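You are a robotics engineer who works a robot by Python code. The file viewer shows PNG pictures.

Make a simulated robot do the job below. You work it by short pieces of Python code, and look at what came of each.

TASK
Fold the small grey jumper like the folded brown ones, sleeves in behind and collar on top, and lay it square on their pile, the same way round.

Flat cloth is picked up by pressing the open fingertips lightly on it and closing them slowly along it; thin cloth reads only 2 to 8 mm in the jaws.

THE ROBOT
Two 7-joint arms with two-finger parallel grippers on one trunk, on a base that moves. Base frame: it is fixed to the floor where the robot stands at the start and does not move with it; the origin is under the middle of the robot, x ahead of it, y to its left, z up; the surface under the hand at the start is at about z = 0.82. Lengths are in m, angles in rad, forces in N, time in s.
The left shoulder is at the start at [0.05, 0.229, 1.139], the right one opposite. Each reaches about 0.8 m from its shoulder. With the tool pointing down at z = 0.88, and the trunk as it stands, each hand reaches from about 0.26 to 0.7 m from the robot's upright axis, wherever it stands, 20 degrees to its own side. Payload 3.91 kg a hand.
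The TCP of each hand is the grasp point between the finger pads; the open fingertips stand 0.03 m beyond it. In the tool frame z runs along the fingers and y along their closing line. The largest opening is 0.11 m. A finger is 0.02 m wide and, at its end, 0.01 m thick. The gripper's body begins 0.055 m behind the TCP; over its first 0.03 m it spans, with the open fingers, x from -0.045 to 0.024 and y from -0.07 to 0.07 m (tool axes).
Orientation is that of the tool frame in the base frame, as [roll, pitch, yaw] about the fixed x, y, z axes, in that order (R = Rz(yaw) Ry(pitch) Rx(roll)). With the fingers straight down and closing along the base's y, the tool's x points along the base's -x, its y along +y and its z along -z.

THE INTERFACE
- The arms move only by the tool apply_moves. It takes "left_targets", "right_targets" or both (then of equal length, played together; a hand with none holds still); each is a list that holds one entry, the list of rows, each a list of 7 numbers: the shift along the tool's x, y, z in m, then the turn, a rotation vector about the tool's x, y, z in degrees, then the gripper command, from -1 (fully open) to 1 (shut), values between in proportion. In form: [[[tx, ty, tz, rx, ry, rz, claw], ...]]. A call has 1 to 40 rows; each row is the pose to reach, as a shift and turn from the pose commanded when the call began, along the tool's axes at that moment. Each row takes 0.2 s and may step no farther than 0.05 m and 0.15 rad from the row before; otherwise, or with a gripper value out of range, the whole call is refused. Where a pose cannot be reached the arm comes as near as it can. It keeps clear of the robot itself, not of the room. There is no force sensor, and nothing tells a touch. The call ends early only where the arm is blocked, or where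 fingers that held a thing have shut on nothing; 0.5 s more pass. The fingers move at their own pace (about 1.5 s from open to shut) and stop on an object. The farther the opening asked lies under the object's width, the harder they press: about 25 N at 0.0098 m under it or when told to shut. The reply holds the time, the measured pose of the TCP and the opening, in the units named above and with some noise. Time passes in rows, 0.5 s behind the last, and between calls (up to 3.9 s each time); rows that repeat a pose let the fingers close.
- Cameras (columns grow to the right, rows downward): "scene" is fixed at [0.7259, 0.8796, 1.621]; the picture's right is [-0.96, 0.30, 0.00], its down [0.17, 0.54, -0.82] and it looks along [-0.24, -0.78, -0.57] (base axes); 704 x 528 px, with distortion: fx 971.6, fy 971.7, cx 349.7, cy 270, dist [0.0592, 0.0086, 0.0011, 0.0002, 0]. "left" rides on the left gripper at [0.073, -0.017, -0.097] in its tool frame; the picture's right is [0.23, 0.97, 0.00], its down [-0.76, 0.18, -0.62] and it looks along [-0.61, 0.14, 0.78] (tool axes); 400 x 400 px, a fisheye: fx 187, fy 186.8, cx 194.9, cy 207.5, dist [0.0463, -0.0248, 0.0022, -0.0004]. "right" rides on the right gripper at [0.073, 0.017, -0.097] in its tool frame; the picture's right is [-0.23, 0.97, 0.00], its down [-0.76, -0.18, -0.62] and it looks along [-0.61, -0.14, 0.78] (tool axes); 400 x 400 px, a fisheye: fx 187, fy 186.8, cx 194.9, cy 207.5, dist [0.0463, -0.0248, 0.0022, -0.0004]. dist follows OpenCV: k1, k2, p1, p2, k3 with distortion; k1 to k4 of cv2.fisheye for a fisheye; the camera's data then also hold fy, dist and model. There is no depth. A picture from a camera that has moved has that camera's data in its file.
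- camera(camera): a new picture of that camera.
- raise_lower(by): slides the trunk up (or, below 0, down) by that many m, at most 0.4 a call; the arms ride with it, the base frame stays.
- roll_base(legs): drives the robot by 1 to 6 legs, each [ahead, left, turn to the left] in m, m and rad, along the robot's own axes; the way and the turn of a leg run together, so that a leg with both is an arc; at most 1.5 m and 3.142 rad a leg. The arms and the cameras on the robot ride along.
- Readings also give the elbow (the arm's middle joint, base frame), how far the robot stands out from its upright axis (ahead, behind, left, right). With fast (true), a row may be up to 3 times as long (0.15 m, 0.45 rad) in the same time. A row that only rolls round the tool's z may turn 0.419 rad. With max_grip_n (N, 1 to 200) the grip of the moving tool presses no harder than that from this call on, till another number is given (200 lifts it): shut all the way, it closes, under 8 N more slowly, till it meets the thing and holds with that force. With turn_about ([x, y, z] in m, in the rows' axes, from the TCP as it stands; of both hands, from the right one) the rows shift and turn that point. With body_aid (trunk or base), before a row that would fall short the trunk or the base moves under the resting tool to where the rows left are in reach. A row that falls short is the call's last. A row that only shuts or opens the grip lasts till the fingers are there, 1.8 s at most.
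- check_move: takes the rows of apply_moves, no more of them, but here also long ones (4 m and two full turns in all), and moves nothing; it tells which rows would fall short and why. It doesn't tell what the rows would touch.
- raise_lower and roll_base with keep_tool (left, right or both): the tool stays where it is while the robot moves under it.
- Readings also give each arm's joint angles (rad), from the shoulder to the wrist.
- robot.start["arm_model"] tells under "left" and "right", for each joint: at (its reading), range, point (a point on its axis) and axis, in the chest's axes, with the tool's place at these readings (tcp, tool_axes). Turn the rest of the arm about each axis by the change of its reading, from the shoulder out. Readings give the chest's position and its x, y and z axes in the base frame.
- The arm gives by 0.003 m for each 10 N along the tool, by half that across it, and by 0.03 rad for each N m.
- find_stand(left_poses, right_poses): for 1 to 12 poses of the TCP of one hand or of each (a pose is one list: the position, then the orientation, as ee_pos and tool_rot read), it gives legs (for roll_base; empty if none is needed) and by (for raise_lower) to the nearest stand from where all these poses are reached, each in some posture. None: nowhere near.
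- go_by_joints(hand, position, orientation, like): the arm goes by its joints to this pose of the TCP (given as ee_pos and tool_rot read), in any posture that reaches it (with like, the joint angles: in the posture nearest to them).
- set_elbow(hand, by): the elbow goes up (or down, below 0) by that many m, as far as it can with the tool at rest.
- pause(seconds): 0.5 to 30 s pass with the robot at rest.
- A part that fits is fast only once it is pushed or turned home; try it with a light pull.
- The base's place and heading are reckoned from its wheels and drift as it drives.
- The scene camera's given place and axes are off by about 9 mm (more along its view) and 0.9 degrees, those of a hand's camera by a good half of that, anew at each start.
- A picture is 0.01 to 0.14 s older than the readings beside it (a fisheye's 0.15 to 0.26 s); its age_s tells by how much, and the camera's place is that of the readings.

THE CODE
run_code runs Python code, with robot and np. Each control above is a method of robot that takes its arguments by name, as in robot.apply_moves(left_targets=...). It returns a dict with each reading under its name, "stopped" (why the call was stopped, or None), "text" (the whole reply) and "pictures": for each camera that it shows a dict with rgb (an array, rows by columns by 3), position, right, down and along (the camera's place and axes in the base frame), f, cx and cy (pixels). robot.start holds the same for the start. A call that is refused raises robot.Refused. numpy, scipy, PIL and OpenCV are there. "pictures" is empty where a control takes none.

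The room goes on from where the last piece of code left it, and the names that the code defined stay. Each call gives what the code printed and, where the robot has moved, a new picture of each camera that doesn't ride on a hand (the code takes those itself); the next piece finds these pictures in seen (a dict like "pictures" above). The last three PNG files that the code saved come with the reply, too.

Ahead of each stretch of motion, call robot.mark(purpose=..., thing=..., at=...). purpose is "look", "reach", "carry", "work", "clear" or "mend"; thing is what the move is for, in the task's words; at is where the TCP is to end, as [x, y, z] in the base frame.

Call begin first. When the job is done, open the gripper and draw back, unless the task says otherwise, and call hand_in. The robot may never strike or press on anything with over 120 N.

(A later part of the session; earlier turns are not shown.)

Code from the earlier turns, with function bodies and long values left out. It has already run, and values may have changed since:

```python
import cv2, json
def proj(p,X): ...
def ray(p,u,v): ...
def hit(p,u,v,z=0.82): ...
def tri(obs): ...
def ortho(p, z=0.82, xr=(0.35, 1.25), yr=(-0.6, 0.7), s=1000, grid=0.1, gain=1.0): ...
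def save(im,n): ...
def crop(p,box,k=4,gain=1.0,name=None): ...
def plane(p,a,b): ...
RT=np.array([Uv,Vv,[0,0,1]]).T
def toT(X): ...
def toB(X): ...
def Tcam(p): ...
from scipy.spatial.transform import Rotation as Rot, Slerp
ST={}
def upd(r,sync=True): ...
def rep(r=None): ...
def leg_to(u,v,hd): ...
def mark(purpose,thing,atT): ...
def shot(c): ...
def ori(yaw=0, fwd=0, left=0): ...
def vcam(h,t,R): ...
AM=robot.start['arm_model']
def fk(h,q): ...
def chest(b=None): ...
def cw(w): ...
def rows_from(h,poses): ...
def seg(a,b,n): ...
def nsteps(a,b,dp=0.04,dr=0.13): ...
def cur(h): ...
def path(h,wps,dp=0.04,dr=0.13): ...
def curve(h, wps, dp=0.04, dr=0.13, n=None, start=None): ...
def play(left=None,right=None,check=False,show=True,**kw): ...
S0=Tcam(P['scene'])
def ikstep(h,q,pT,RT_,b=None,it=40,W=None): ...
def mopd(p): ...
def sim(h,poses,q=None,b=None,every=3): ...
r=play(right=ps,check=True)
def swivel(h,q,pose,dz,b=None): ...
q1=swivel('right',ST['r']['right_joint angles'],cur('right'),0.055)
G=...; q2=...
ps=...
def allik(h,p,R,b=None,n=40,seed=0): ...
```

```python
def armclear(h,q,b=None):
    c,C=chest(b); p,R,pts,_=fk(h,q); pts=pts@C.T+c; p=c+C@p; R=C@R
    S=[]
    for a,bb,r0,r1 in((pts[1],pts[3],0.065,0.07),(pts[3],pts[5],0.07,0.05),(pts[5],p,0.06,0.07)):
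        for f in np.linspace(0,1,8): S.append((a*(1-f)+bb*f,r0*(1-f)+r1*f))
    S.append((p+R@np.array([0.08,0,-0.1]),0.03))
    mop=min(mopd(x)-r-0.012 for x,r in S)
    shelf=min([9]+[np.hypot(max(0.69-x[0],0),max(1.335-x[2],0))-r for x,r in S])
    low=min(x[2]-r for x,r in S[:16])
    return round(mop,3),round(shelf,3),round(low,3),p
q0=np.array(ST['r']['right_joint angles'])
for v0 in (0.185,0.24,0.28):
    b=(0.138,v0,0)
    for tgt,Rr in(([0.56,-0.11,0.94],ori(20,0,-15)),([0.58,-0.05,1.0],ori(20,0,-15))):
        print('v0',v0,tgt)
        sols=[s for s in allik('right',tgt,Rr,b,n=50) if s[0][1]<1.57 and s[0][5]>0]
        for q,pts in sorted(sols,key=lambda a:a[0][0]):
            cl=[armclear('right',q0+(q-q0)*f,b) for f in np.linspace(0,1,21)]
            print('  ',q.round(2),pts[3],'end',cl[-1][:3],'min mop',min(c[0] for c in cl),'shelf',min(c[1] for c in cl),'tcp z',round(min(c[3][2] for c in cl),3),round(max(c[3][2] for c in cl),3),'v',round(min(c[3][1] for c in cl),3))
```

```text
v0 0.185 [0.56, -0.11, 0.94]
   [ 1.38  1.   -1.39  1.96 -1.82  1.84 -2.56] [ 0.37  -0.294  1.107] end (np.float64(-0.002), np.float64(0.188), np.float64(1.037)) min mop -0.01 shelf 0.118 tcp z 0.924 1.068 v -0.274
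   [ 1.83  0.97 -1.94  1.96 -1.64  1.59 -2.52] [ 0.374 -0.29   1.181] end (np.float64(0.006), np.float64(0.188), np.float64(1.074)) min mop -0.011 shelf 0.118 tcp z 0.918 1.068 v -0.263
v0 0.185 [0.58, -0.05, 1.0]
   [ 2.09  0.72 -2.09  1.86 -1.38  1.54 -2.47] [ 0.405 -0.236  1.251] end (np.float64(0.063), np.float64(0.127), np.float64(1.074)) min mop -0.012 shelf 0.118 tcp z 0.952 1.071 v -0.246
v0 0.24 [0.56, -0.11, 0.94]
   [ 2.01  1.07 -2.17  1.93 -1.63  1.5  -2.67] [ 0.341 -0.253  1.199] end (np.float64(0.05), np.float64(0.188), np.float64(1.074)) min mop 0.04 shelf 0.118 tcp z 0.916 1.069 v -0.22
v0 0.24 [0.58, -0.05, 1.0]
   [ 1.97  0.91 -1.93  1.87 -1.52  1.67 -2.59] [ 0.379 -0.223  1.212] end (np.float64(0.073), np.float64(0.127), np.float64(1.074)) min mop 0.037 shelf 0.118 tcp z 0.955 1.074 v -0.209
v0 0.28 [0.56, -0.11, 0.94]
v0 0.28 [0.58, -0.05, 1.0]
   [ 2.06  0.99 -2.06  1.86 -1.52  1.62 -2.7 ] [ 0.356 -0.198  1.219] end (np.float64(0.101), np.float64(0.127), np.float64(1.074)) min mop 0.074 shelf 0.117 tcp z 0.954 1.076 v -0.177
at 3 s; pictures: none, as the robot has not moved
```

```python
b=(0.138,0.28,0)
tgt=[0.565,-0.115,0.95];Rr=ori(-39,0,-5)
sols=[s for s in allik('right',tgt,Rr,b,n=120) if s[0][1]<1.57 and s[0][5]>0]
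for q,pts in sorted(sols,key=lambda a:a[0][0]):
    cl=[armclear('right',q0+(q-q0)*f,b) for f in np.linspace(0,1,21)]
    print('  ',q.round(2),pts[3],'end',cl[-1][:3],'min mop',min(c[0] for c in cl),'shelf',min(c[1] for c in cl),'tcp z',round(min(c[3][2] for c in cl),3),round(max(c[3][2] for c in cl),3),'v',round(min(c[3][1] for c in cl),3))
for q,pts in sorted(sols,key=lambda a:a[0][0])[::3]:
    print('from',q.round(2))
    G=[0.554,-0.142,0.85]
    ps=curve('right',[(G,ori(-39),0)],start=(tgt,Rr,0))+curve('right',[([0.553,-0.1,0.93],ori(-42),0),([0.553,0.1,1.03],ori(-60),0),([0.553,0.3,0.95],ori(-80),0),([0.553,0.36,0.89],ori(-90),0),([0.47,0.2,0.87],ori(-90),0)],start=(G,ori(-39),0))
    sim('right',ps,q=q,b=b,every=4)
```

```text
[ 0.99  1.19 -0.86  1.82 -1.81  1.82 -1.94] [ 0.302 -0.232  1.08 ] end (np.float64(0.076), np.float64(0.172), np.float64(1.01)) min mop 0.076 shelf 0.116 tcp z 0.949 1.078 v -0.208
   [ 1.09  1.22 -0.98  1.82 -1.77  1.78 -1.93] [ 0.301 -0.235  1.092] end (np.float64(0.075), np.float64(0.172), np.float64(1.022)) min mop 0.075 shelf 0.116 tcp z 0.949 1.078 v -0.208
   [ 1.2   1.24 -1.12  1.82 -1.74  1.74 -1.92] [ 0.3   -0.237  1.105] end (np.float64(0.074), np.float64(0.172), np.float64(1.035)) min mop 0.074 shelf 0.116 tcp z 0.948 1.078 v -0.208
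   [ 1.23  1.25 -1.16  1.82 -1.73  1.73 -1.92] [ 0.3   -0.237  1.108] end (np.float64(0.074), np.float64(0.172), np.float64(1.038)) min mop 0.074 shelf 0.116 tcp z 0.948 1.078 v -0.208
   [ 1.27  1.25 -1.21  1.82 -1.72  1.71 -1.92] [ 0.3   -0.238  1.112] end (np.float64(0.074), np.float64(0.172), np.float64(1.042)) min mop 0.074 shelf 0.116 tcp z 0.948 1.078 v -0.208
   [ 1.29  1.25 -1.23  1.82 -1.71  1.71 -1.92] [ 0.3   -0.238  1.114] end (np.float64(0.074), np.float64(0.172), np.float64(1.044)) min mop 0.074 shelf 0.116 tcp z 0.948 1.078 v -0.208
   [ 1.44  1.27 -1.42  1.82 -1.68  1.66 -1.91] [ 0.299 -0.239  1.128] end (np.float64(0.075), np.float64(0.172), np.float64(1.058)) min mop 0.075 shelf 0.116 tcp z 0.946 1.078 v -0.208
   [ 1.5   1.27 -1.48  1.82 -1.66  1.64 -1.91] [ 0.299 -0.239  1.133] end (np.float64(0.075), np.float64(0.172), np.float64(1.063)) min mop 0.075 shelf 0.116 tcp z 0.945 1.078 v -0.208
   [ 1.64  1.27 -1.65  1.82 -1.63  1.6  -1.91] [ 0.299 -0.239  1.145] end (np.float64(0.076), np.float64(0.172), np.float64(1.074)) min mop 0.076 shelf 0.116 tcp z 0.943 1.078 v -0.207
   [ 2.28 -0.17  2.47  1.82  0.78  0.77  2.85] [0.431 0.092 1.329] end (np.float64(0.239), np.float64(0.157), np.float64(1.074)) min mop 0.026 shelf 0.085 tcp z 0.859 1.477 v -0.266
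   [ 2.31 -0.14  2.51  1.82  0.7   0.74  2.9 ] [0.426 0.081 1.337] end (np.float64(0.239), np.float64(0.157), np.float64(1.074)) min mop 0.027 shelf 0.083 tcp z 0.855 1.482 v -0.265
   [ 2.32  1.12 -2.52  1.82 -1.41  1.3  -1.92] [ 0.306 -0.223  1.227] end (np.float64(0.094), np.float64(0.172), np.float64(1.074)) min mop 0.08 shelf 0.117 tcp z 0.92 1.072 v -0.187
from [ 0.99  1.19 -0.86  1.82 -1.81  1.82 -1.94]
0 [ 0.561 -0.124  0.917] e 0.0 0.0 elb [ 0.289 -0.236  1.077] mop 0.16 wr [ 0.561 -0.113  1.106] [ 0.91  1.23 -0.87  1.81 -1.81  1.71 -1.98]
4 [ 0.553 -0.109  0.919] e 0.0 0.0 elb [ 0.283 -0.238  1.078] mop 0.162 wr [ 0.553 -0.109  1.109] [ 0.89  1.25 -0.85  1.85 -1.75  1.69 -1.9 ]
8 [0.553 0.015 1.009] e 0.0 0.0 elb [ 0.37  -0.196  1.089] mop 0.177 wr [0.553 0.015 1.199] [ 1.24  0.97 -0.95  1.97 -1.62  1.95 -1.29]
12 [0.553 0.165 1.018] e 0.0 0.0 elb [ 0.458 -0.095  1.092] mop 0.289 wr [0.553 0.165 1.208] [ 1.36  0.55 -1.09  1.89 -1.63  1.97 -0.69]
16 [0.553 0.303 0.948] e 0.0 0.0 elb [0.487 0.019 1.062] mop 0.406 wr [0.553 0.302 1.138] [ 1.3   0.16 -1.26  1.65 -1.83  1.84 -0.33]
20 [0.518 0.305 0.873] e 0.0 0.0 elb [0.471 0.012 1.018] mop 0.394 wr [0.518 0.305 1.063] [ 1.15  0.19 -1.37  1.74 -1.96  1.75 -0.1 ]
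23 [0.47 0.2  0.87] e 0.0 0.0 elb [ 0.432 -0.095  1.014] mop 0.281 wr [0.47 0.2  1.06] [ 1.08  0.55 -1.35  2.14 -1.95  1.75 -0.07]
from [ 1.23  1.25 -1.16  1.82 -1.73  1.73 -1.92]
0 [ 0.561 -0.124  0.917] e 0.0 0.0 elb [ 0.289 -0.241  1.103] mop 0.159 wr [ 0.561 -0.113  1.106] [ 1.16  1.28 -1.18  1.81 -1.74  1.62 -1.96]
4 [ 0.553 -0.109  0.919] e 0.0 0.0 elb [ 0.284 -0.242  1.105] mop 0.16 wr [ 0.553 -0.109  1.109] [ 1.15  1.3  -1.17  1.85 -1.68  1.59 -1.89]
8 [0.553 0.015 1.009] e 0.0 0.0 elb [ 0.366 -0.202  1.109] mop 0.172 wr [0.553 0.015 1.199] [ 1.35  1.01 -1.1   1.97 -1.57  1.88 -1.29]
12 [0.553 0.165 1.018] e 0.0 0.0 elb [ 0.457 -0.102  1.109] mop 0.283 wr [0.553 0.165 1.208] [ 1.43  0.57 -1.18  1.89 -1.58  1.91 -0.69]
16 [0.553 0.303 0.948] e 0.0 0.0 elb [0.49  0.014 1.079] mop 0.403 wr [0.553 0.302 1.138] [ 1.36  0.18 -1.33  1.65 -1.77  1.78 -0.32]
20 [0.518 0.305 0.873] e 0.0 0.0 elb [0.478 0.009 1.036] mop 0.393 wr [0.518 0.305 1.063] [ 1.22  0.2  -1.44  1.74 -1.9   1.68 -0.07]
23 [0.47 0.2  0.87] e 0.0 0.0 elb [ 0.439 -0.098  1.034] mop 0.28 wr [0.47 0.2  1.06] [ 1.16  0.56 -1.43  2.14 -1.91  1.68 -0.04]
from [ 1.44  1.27 -1.42  1.82 -1.68  1.66 -1.91]
0 [ 0.561 -0.124  0.917] e 0.0 0.0 elb [ 0.29  -0.242  1.122] mop 0.159 wr [ 0.561 -0.113  1.106] [ 1.38  1.29 -1.45  1.81 -1.69  1.55 -1.95]
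4 [ 0.553 -0.109  0.919] e 0.0 0.0 elb [ 0.285 -0.244  1.123] mop 0.16 wr [ 0.553 -0.109  1.109] [ 1.37  1.31 -1.43  1.85 -1.63  1.53 -1.88]
8 [0.553 0.015 1.009] e 0.0 0.0 elb [ 0.36  -0.208  1.139] mop 0.168 wr [0.553 0.015 1.199] [ 1.54  1.05 -1.34  1.97 -1.5   1.77 -1.29]
12 [0.553 0.165 1.018] e 0.0 0.0 elb [ 0.452 -0.112  1.149] mop 0.273 wr [0.553 0.165 1.208] [ 1.59  0.61 -1.37  1.89 -1.49  1.76 -0.69]
16 [0.553 0.303 0.948] e 0.0 0.0 elb [0.495 0.008 1.12 ] mop 0.399 wr [0.553 0.302 1.138] [ 1.5   0.2  -1.5   1.65 -1.63  1.64 -0.3 ]
20 [0.518 0.305 0.873] e 0.0 0.0 elb [0.49  0.006 1.08 ] mop 0.395 wr [0.518 0.305 1.063] [ 1.38  0.21 -1.61  1.74 -1.77  1.53 -0.03]
23 [0.47 0.2  0.87] e 0.0 0.0 elb [ 0.454 -0.099  1.083] mop 0.284 wr [0.47 0.2  1.06] [ 1.37  0.57 -1.64  2.14 -1.81  1.51  0.01]
from [ 2.28 -0.17  2.47  1.82  0.78  0.77  2.85]
0 [ 0.561 -0.124  0.917] e 0.0 0.0 elb [0.443 0.068 1.316] mop 0.454 wr [ 0.561 -0.113  1.106] [ 2.23 -0.09  2.5   1.81  0.81  0.7   2.79]
4 [ 0.553 -0.109  0.919] e 0.0 0.0 elb [0.441 0.077 1.318] mop 0.462 wr [ 0.553 -0.109  1.109] [ 2.24 -0.12  2.49  1.85  0.89  0.76  2.77]
8 [0.553 0.015 1.009] e 0.041 7.8 elb [0.379 0.142 1.367] mop 0.528 wr [ 0.532 -0.042  1.185] [ 2.5  -0.33  2.55  2.02  0.95  0.92  2.98]
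12 [0.553 0.165 1.018] e 0.151 21.3 elb [0.383 0.142 1.364] mop 0.527 wr [ 0.516 -0.044  1.169] [ 2.48 -0.33  2.55  2.08  1.18  1.07  2.98]
16 [0.553 0.303 0.948] e 0.258 30.5 elb [0.433 0.142 1.308] mop 0.526 wr [ 0.512 -0.044  1.086] [ 2.23 -0.33  2.55  2.09  1.48  1.18  2.98]
20 [0.518 0.305 0.873] e 0.262 29.3 elb [0.46  0.142 1.259] mop 0.527 wr [ 0.479 -0.045  1.024] [ 2.04 -0.33  2.55  2.14  1.66  1.17  2.98]
23 [0.47 0.2  0.87] e 0.18 21.9 elb [0.464 0.142 1.25 ] mop 0.527 wr [ 0.475 -0.045  1.015] [ 2.01 -0.33  2.55  2.14  1.65  1.04  2.98]
at 3 s; pictures: none, as the robot has not moved
```

```python
def gbj(h,p,R,like):
    r=robot.go_by_joints(hand=h,position=[float(x) for x in toB(p)],orientation=[float(x) for x in Rot.from_matrix(RT@R).as_euler('xyz')],like=[float(x) for x in like])
    upd(r,sync=[h]); rep(); return r
mark('reach','right sleeve of the grey jumper',tgt)
r=robot.roll_base(legs=[leg_to(0.138,0.28,0)]); upd(r); rep()
if r['stopped'] is None:
    r=gbj('right',tgt,Rr,[1.64,1.27,-1.65,1.82,-1.63,1.6,-1.91])
R3=shot('right')
crop(R3,(0,0,400,400),2,1.2,'c1.png')
save(ortho(R3,0.826,(0.42,0.72),(-0.26,0.08),2500,0.02,1.4),'o_right.png')
```

```text
t 5.0 stopped None
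left pos [0.528 0.578 1.053] err mm [0. 0. 0.] rot err [0. 0. 0.] z-axis [-0.01  0.   -1.  ] w 0.11 elbow [0.293 0.755 1.3  ] q [-0.51, 2.206, 0.595, 1.99, 2.077, -1.354, 0.698]
right pos [0.597 0.037 1.06 ] err mm [0. 0. 0.] rot err [0. 0. 0.] z-axis [ 0.31 -0.   -0.95] w 0.11 elbow [ 0.338 -0.185  1.267] q [-0.812, 2.208, 0.979, 1.986, -1.419, 1.267, -2.396]
base [0.134 0.283] 0.2 chest z 1.1392 out [0.49, 0.3, 0.55, 0.54]
t 10.1 stopped None
left pos [0.528 0.579 1.053] err mm [0.2 0.6 0.1] rot err [-0.   0.   0.1] z-axis [-0.01  0.   -1.  ] w 0.11 elbow [0.293 0.755 1.301] q [-0.511, 2.206, 0.593, 1.991, 2.075, -1.351, 0.7]
right pos [ 0.565 -0.114  0.95 ] err mm [0. 0. 0.] rot err [0. 0. 0.] z-axis [-0.   -0.09 -1.  ] w 0.11 elbow [ 0.298 -0.235  1.14 ] q [1.573, 1.271, -1.576, 1.81, -1.646, 1.613, -1.92]
base [0.134 0.283] 0.2 chest z 1.1403 out [0.48, 0.3, 0.55, 0.58]
at 10 s; pictures: scene, c1.png, o_right.png
```

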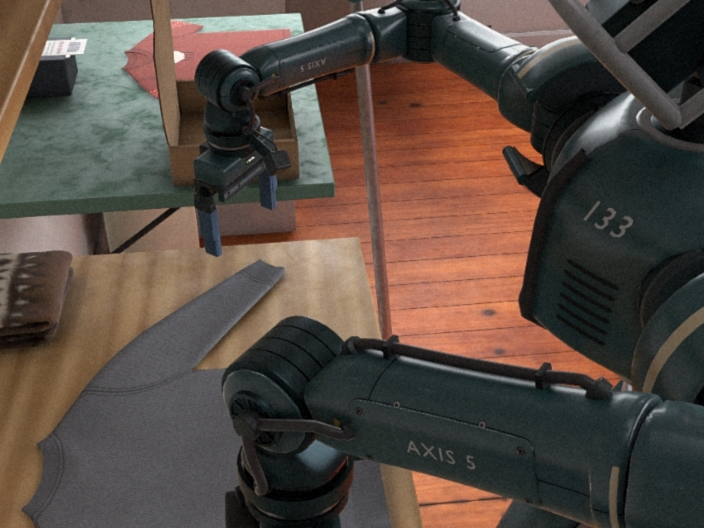

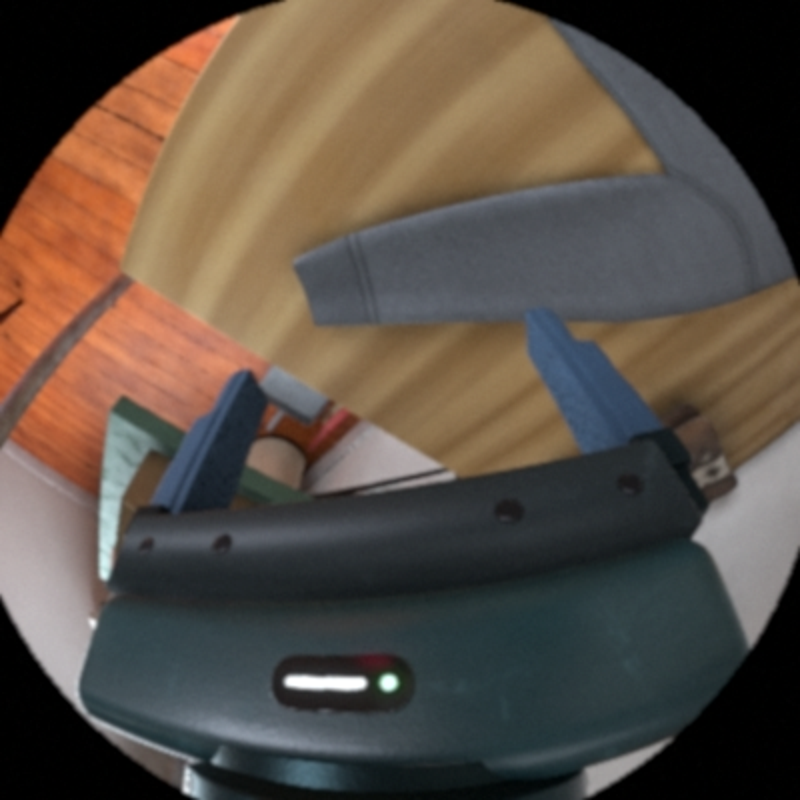

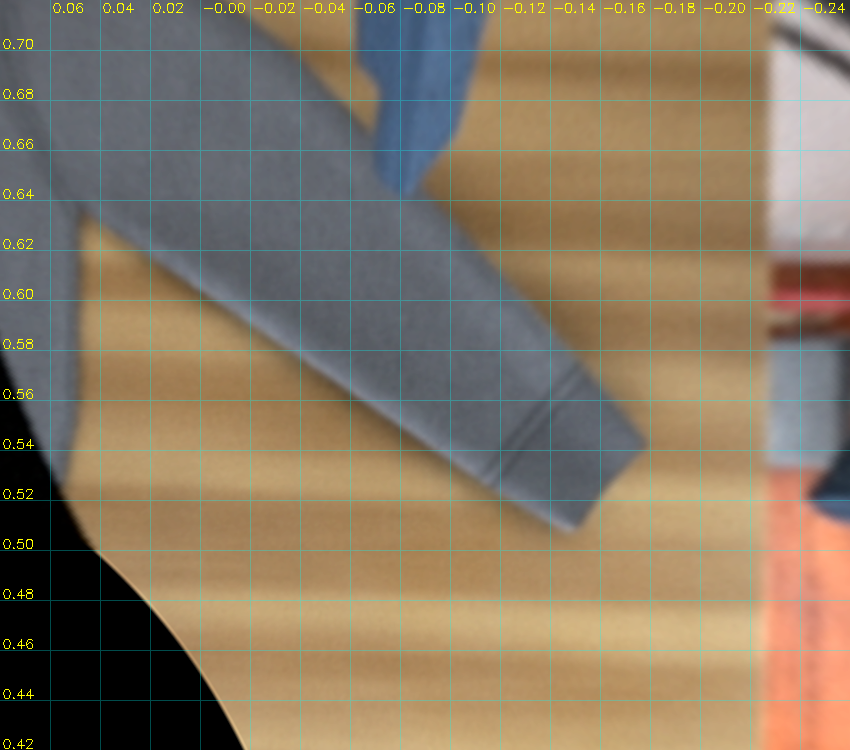

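```python
def fingerpts(w):
    return {s:np.array([[0.01,s*w/2,0.03],[-0.01,s*w/2,0.03],[0.01,s*(w/2+0.01),0.03],[0.01,s*w/2,0.0],[-0.01,s*w/2,0.0]]) for s in(-1,1)}
L3=shot('left')
for h,p in(('right',R3),('left',L3)):
    t,R=ST[h+'_m']; k=6; box=(100,140,310,240)
    im=np.array(crop(p,box,k,1.6))
    for s,F in fingerpts(0.11).items():
        uv=proj(p,F@R.T+t); print(h,s,uv.round(1).tolist())
        for a in uv: cv2.circle(im,(int((a[0]+.5-box[0])*k),int((a[1]+.5-box[1])*k)),3,(255,0,0),-1)
    save(im,f'c_{h}.png')
S3=Tcam(seen['scene']); t,R=ST['right_m']; box=(170,160,310,290);k=7
im=np.array(crop(S3,box,k,1.6))
for s,F in fingerpts(0.11).items():
    for a in proj(S3,F@R.T+t): cv2.circle(im,(int((a[0]+.5-box[0])*k),int((a[1]+.5-box[1])*k)),3,(255,0,0),-1)
save(im,'c3.png')
```

```text
right -1 [[128.0, 184.8], [137.3, 203.5], [117.8, 187.4], [116.2, 207.4], [128.3, 227.4]]
right 1 [[263.7, 156.6], [264.5, 178.9], [276.0, 154.7], [278.2, 175.9], [277.2, 200.9]]
left -1 [[127.5, 158.1], [126.7, 180.4], [115.2, 156.2], [113.4, 177.8], [114.3, 202.8]]
left 1 [[263.2, 186.0], [253.8, 204.6], [273.3, 188.5], [275.2, 208.8], [263.0, 228.6]]
at 10 s; pictures: c_right.png, c_left.png, c3.png
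```

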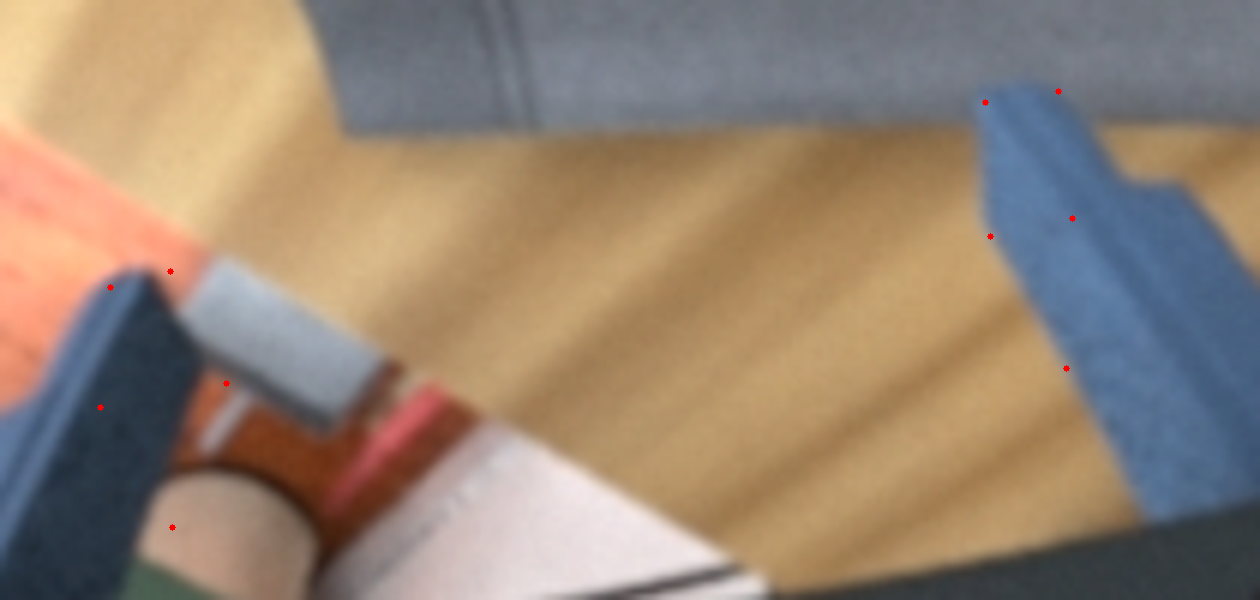

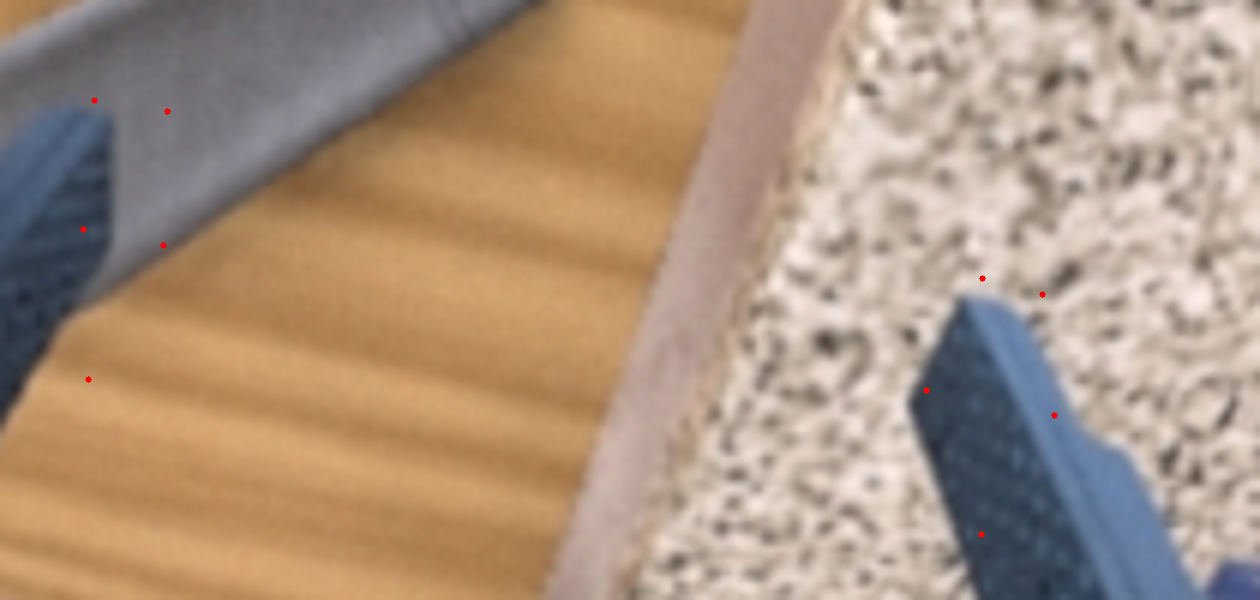

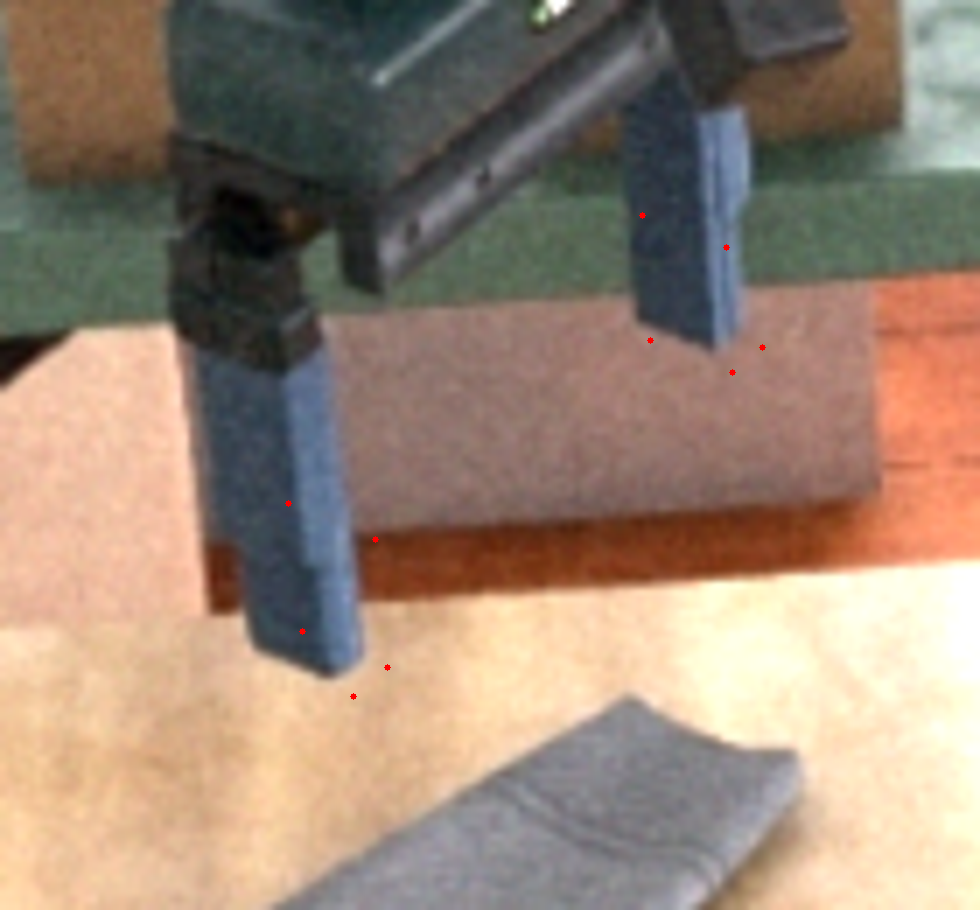

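```python
from scipy.optimize import least_squares
obsF={'right':[(148,268),(203,362),(976,90),(983,228)],'left':[(113,112),(110,248),(963,294),(908,403)]}
Fp=np.array([[0.01,-0.055,0.03],[-0.01,-0.055,0.03],[0.01,0.055,0.03],[-0.01,0.055,0.03]])
COR={}
for h in obsF:
    ob=np.array(obsF[h])/6+[100,140]-0.5
    def mk(x):
        q=vcam(h,np.zeros(3),np.eye(3)); q['position']=q['position']+x[:3]; Rx=Rot.from_rotvec(x[3:]).as_matrix()
        for k in('right','down','along'): q[k]=Rx@q[k]
        return q
    s=least_squares(lambda x:np.r_[((proj(mk(x),Fp)-ob)/0.6).ravel(),x[:3]/0.003,x[3:]/0.006],np.zeros(6)); COR[h]=s.x; print(h,s.x*1000,s.fun[:8])
def fixcam(h,p,R):
    q=dict(p); x=COR[h]; q['position']=p['position']+R@x[:3]; Rx=R@Rot.from_rotvec(x[3:]).as_matrix()@R.T
    for k in('right','down','along'): q[k]=Rx@p[k]
    return q
def shot(c):
    r=robot.camera(camera=c); p=Tcam(r['pictures'][c])
    if c!='scene': p=fixcam(c,p,ST[c+'_m'][1])
    return p
R3=shot('right')
a=hit(R3,146.5,130.5,0.828);b_=hit(R3,157.5,161.5,0.828);print(a,b_,hit(R3,333,86,0.823))
ce=(a+b_)/2; ax=np.array([0.635,0.772,0])
G=ce+ax*0.033; G[2]=0.853; print(G)
mark('reach','right sleeve of the grey jumper',G)
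ST['right']=(np.array(tgt),Rr)
play(right=curve('right',[(G+[0,0,0.03],ori(-39),0.05)],dp=0.02)+seg((G+[0,0,0.03],ori(-39),0.05),(G,ori(-39),0.05),3))
R4=shot('right'); crop(R4,(100,100,300,260),5,1.4,'c1.png'); crop(shot('scene'),(200,200,340,320),7,1.4,'c2.png')
```

```text
right [-3.181  1.614  1.743  2.489 -3.062 -4.884] [ 0.091 -2.392  0.74   3.231 -0.072 -0.178 -0.595 -0.381]
left [-1.515  4.846  6.044  1.248  0.21  -7.316] [ 0.199  0.124  0.455  0.776  0.341 -1.414 -0.718  0.461]
[ 0.512 -0.149  0.828] [ 0.546 -0.177  0.828] [0.639 0.047 0.823]
[ 0.55  -0.138  0.853]
["right joints allow a turn about the tool's z of: [4.887, -0.873]"]
t 11.8 stopped None
left pos [0.528 0.579 1.053] err mm [-0.2  0.9  0.1] rot err [-0.   0.   0.1] z-axis [-0.01  0.   -1.  ] w 0.11 elbow [0.293 0.755 1.301] q [-0.511, 2.206, 0.593, 1.991, 2.075, -1.351, 0.7]
right pos [ 0.55  -0.137  0.854] err mm [-0.3  0.4  1.4] rot err [-0.1  0.2  0.1] z-axis [-0. -0. -1.] w 0.0498 elbow [ 0.279 -0.242  1.12 ] q [1.368, 1.326, -1.637, 1.745, -1.667, 1.325, -2.028]
base [0.134 0.283] 0.2 chest z 1.1403 out [0.47, 0.3, 0.55, 0.58]
at 12 s; pictures: scene, c1.png, c2.png
```

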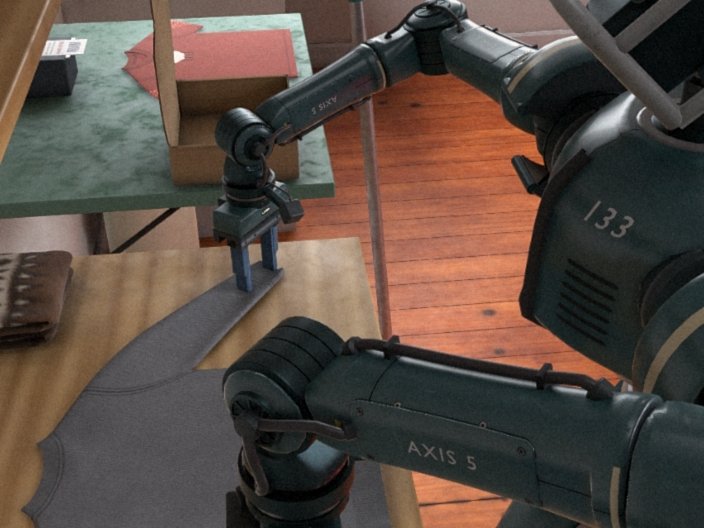

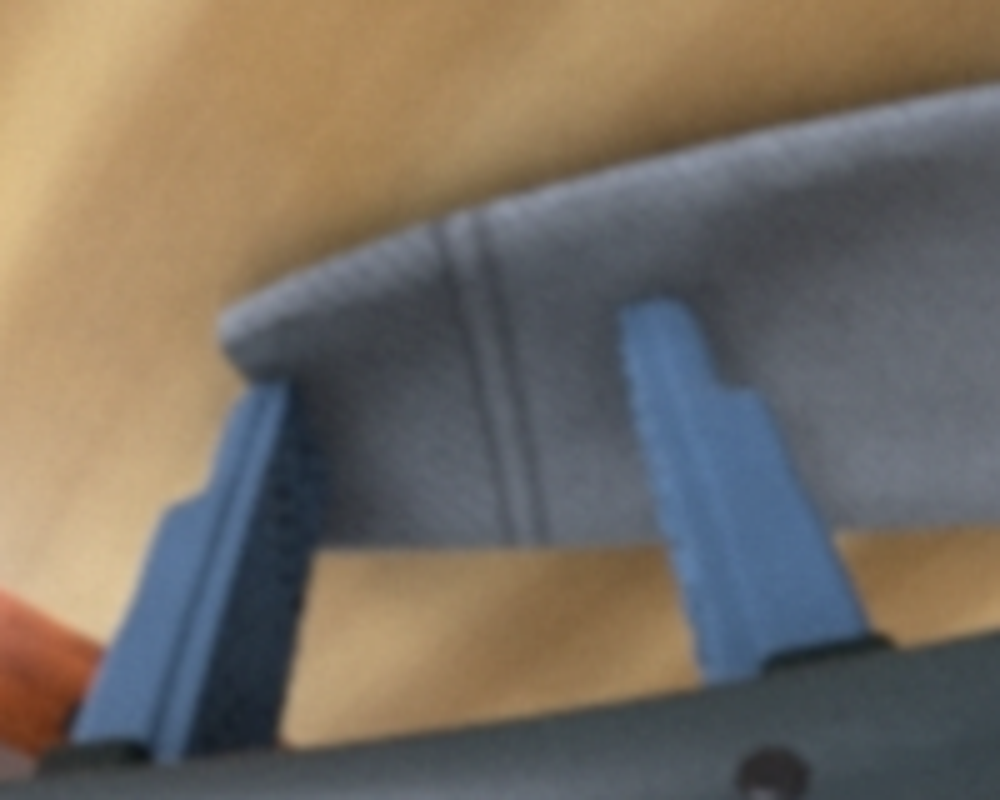

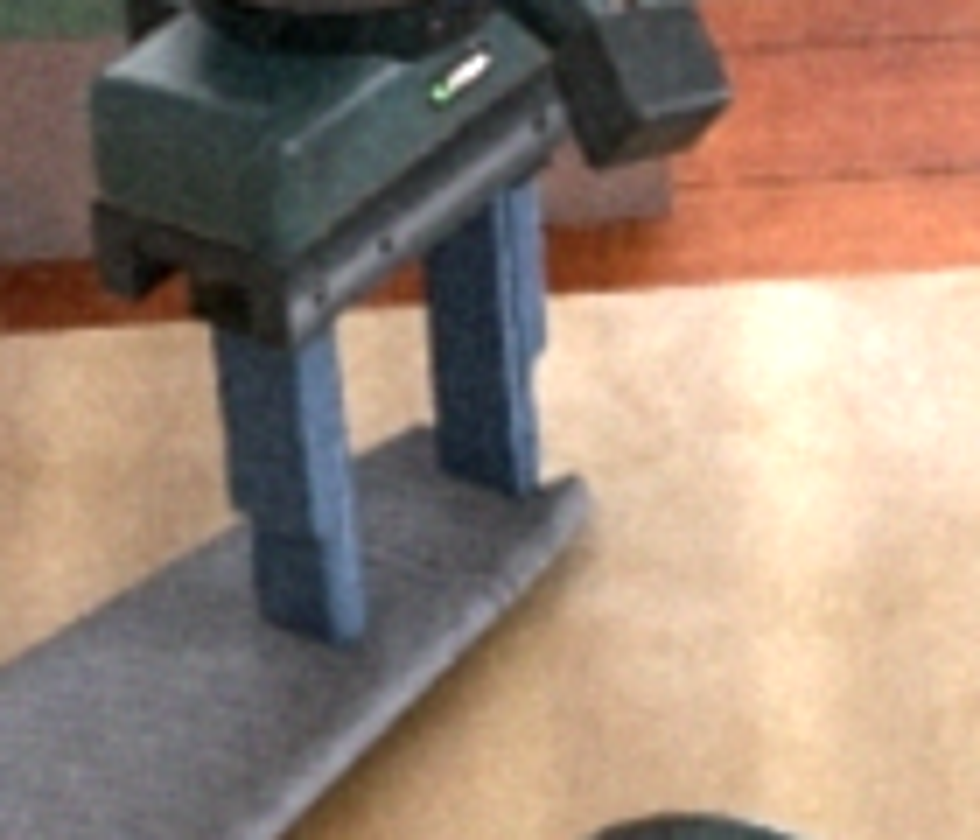

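```python
G1=G+[0,0,-0.0015]; G2=G1+ax*0.012
play(right=[(G1,ori(-39),0.05)]+seg((G1,ori(-39),0.05),(G2,ori(-39),0.0),8)+[(G2,ori(-39),0.0)])
R4=shot('right'); crop(R4,(100,100,300,260),5,1.4,'c1.png'); crop(shot('scene'),(200,200,340,320),7,1.4,'c2.png')
```

```text
["right joints allow a turn about the tool's z of: [4.887, -0.873]"]
t 14.0 stopped None
left pos [0.527 0.579 1.053] err mm [-0.3  0.9  0.1] rot err [-0.   0.   0.1] z-axis [-0.01  0.   -1.  ] w 0.11 elbow [0.292 0.756 1.3  ] q [-0.511, 2.206, 0.593, 1.991, 2.075, -1.351, 0.7]
right pos [ 0.557 -0.129  0.854] err mm [-0.3 -0.2  2.5] rot err [-0.4 -0.2 -0. ] z-axis [ 0.   -0.01 -1.  ] w 0.004 elbow [ 0.287 -0.238  1.118] q [1.367, 1.297, -1.632, 1.738, -1.677, 1.328, -2.0]
base [0.134 0.283] 0.2 chest z 1.1402 out [0.47, 0.3, 0.55, 0.58]
at 14 s; pictures: scene, c1.png, c2.png
```

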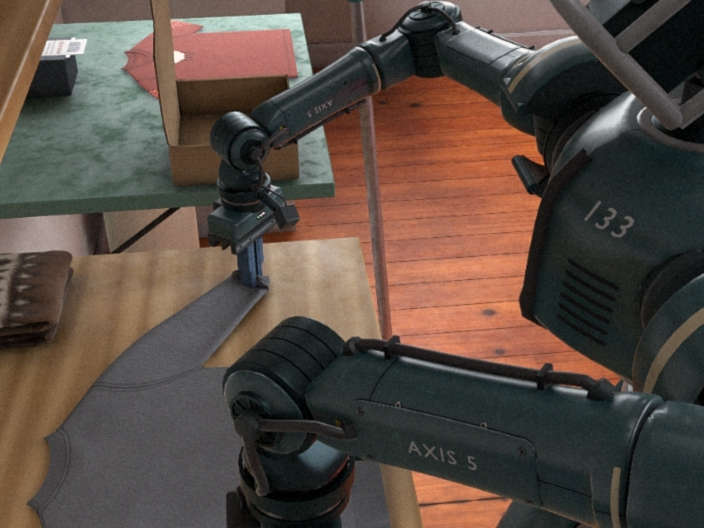

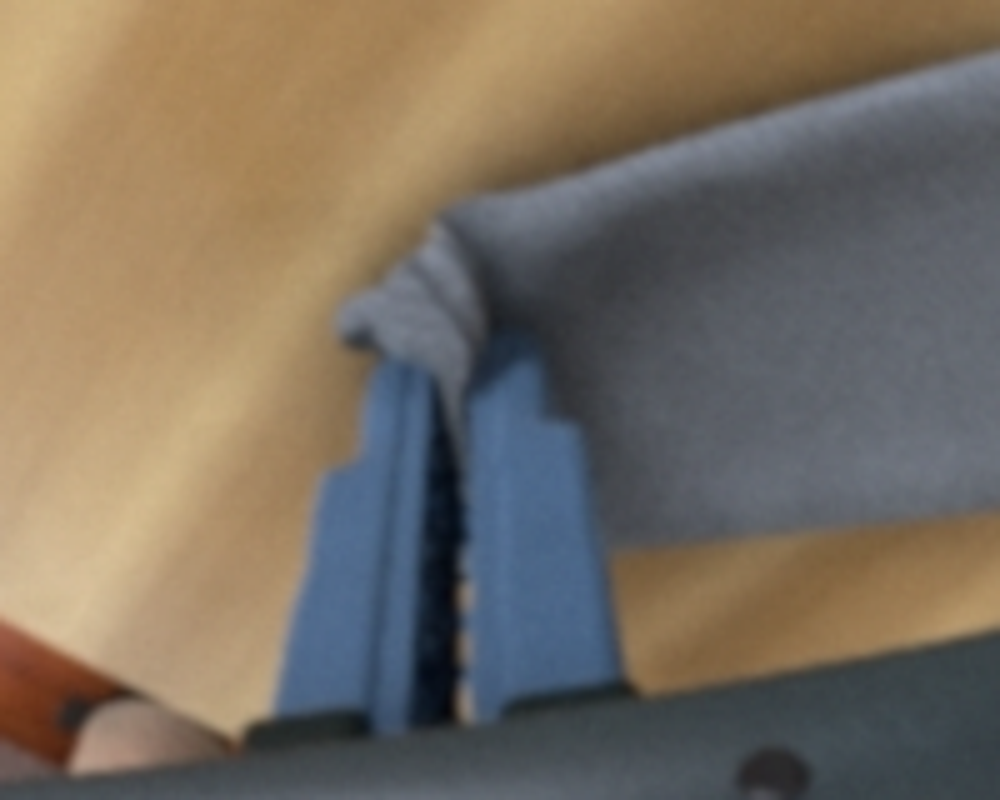

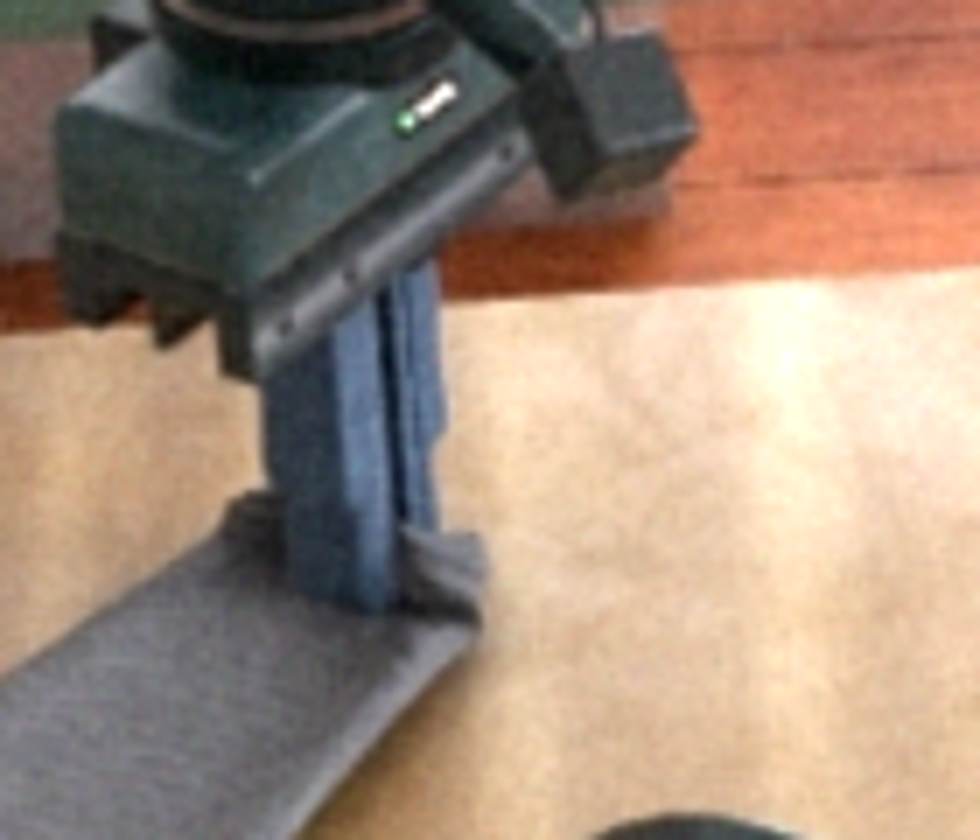

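```python
S4=shot('scene')
a=ortho(S4,0.824,(0.35,0.9),(-0.25,0.4),1500,0.05,1.4); b0=ortho(S0,0.824,(0.35,0.9),(-0.25,0.4),1500,0.05,1.4)
save(a,'o_scene.png'); save(cv2.addWeighted(a,.5,b0,.5,0),'c1.png')
L4=shot('left'); save(ortho(L4,0.824,(0.35,0.9),(0.0,0.65),1500,0.05,1.3),'o_left.png')
```

```text
at 14 s; pictures: o_scene.png, c1.png, o_left.png
```

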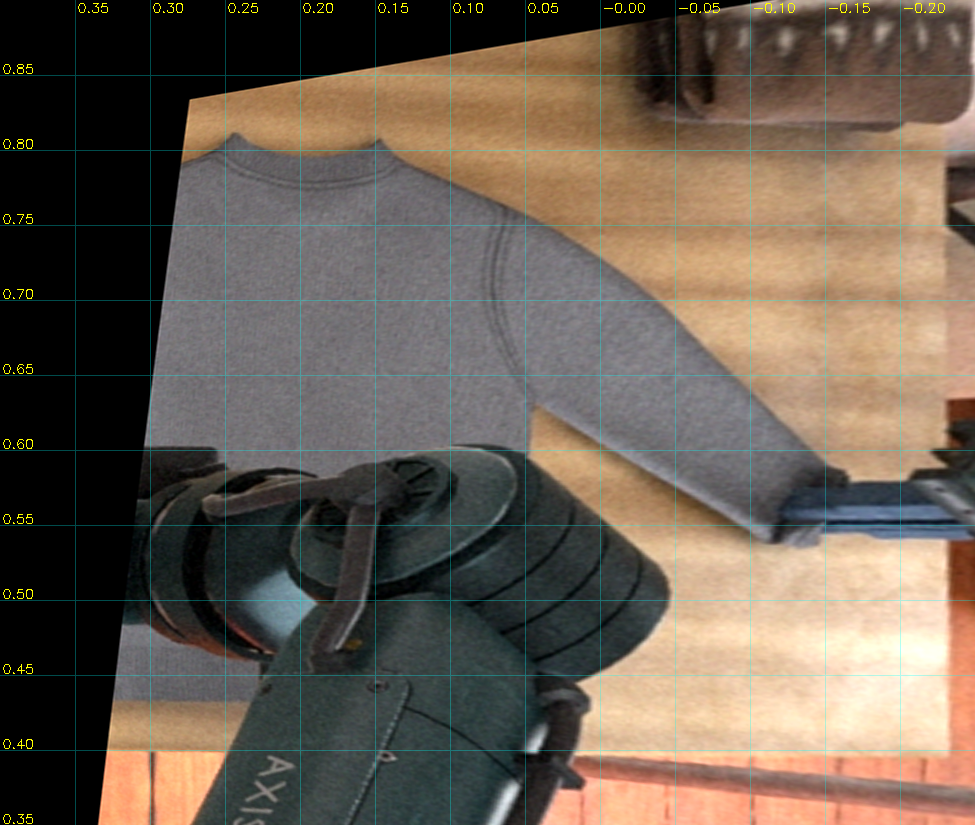

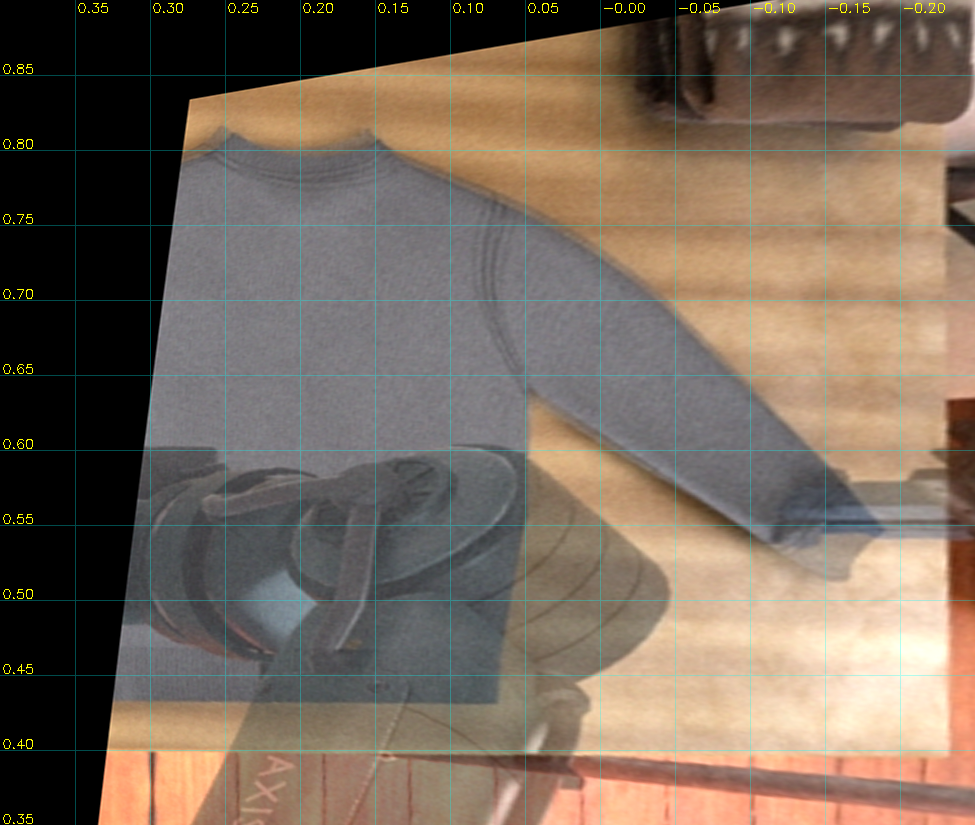

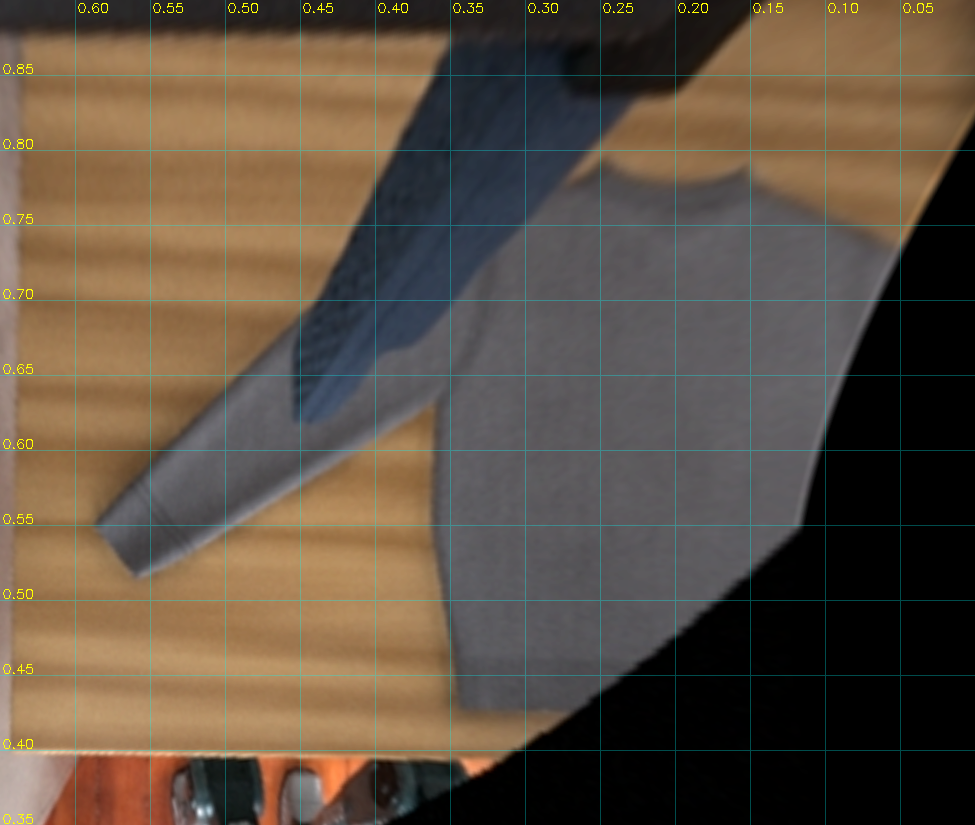

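```python
wps=[]
for a_ in (15,35,60,90,120,145,160):
    t=np.radians(a_); f=a_/160
    wps.append(([0.557,0.116-0.243*np.cos(t)-0.012*f,0.853+0.195*np.sin(t)],ori(-39-45*f),0))
ps=curve('right',wps,dp=0.03)
sim('right',ps,every=5)
mark('work','right sleeve of the grey jumper',wps[-1][0])
play(right=ps)
S5=shot('scene');L5=shot('left');R5=shot('right')
crop(L5,(0,0,400,400),2,1.3,'c1.png');crop(R5,(0,0,400,400),2,1.3,'c2.png')
save(ortho(S5,0.826,(0.35,0.9),(-0.1,0.4),1500,0.05,1.4),'o_scene.png')
```

```text
0 [ 0.557 -0.125  0.88 ] e 0.0 0.0 elb [ 0.284 -0.24   1.124] mop 0.164 wr [ 0.557 -0.125  1.071] [ 1.41  1.31 -1.6   1.76 -1.65  1.4  -1.96]
5 [ 0.557 -0.048  1.   ] e 0.0 0.0 elb [ 0.318 -0.226  1.149] mop 0.161 wr [ 0.557 -0.048  1.19 ] [ 1.62  1.2  -1.47  1.9  -1.5   1.7  -1.51]
10 [0.557 0.089 1.047] e 0.0 0.0 elb [ 0.405 -0.163  1.175] mop 0.215 wr [0.557 0.089 1.237] [ 1.72  0.84 -1.44  1.91 -1.4   1.77 -0.95]
15 [0.557 0.231 1.021] e 0.0 0.0 elb [ 0.474 -0.056  1.177] mop 0.333 wr [0.557 0.231 1.211] [ 1.69  0.43 -1.49  1.77 -1.44  1.67 -0.51]
20 [0.557 0.332 0.92 ] e 0.0 0.0 elb [0.496 0.039 1.13 ] mop 0.429 wr [0.557 0.332 1.11 ] [ 1.54  0.12 -1.63  1.55 -1.6   1.51 -0.24]
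["right joints allow a turn about the tool's z of: [3.142, -2.618]"]
t 18.8 stopped None
left pos [0.528 0.579 1.053] err mm [0.2 0.5 0.1] rot err [0. 0. 0.] z-axis [-0.01  0.   -1.  ] w 0.11 elbow [0.293 0.755 1.299] q [-0.508, 2.208, 0.595, 1.99, 2.079, -1.356, 0.698]
right pos [0.557 0.333 0.919] err mm [ 0.2  0.7 -0.4] rot err [ 0.  -0.2  0.1] z-axis [ 0.  0. -1.] w 0.004 elbow [0.497 0.039 1.136] q [1.567, 0.115, -1.66, 1.546, -1.574, 1.48, -0.241]
base [0.134 0.283] 0.2 chest z 1.1386 out [0.48, 0.3, 0.55, 0.3]
at 19 s; pictures: scene, c1.png, c2.png, o_scene.png
```

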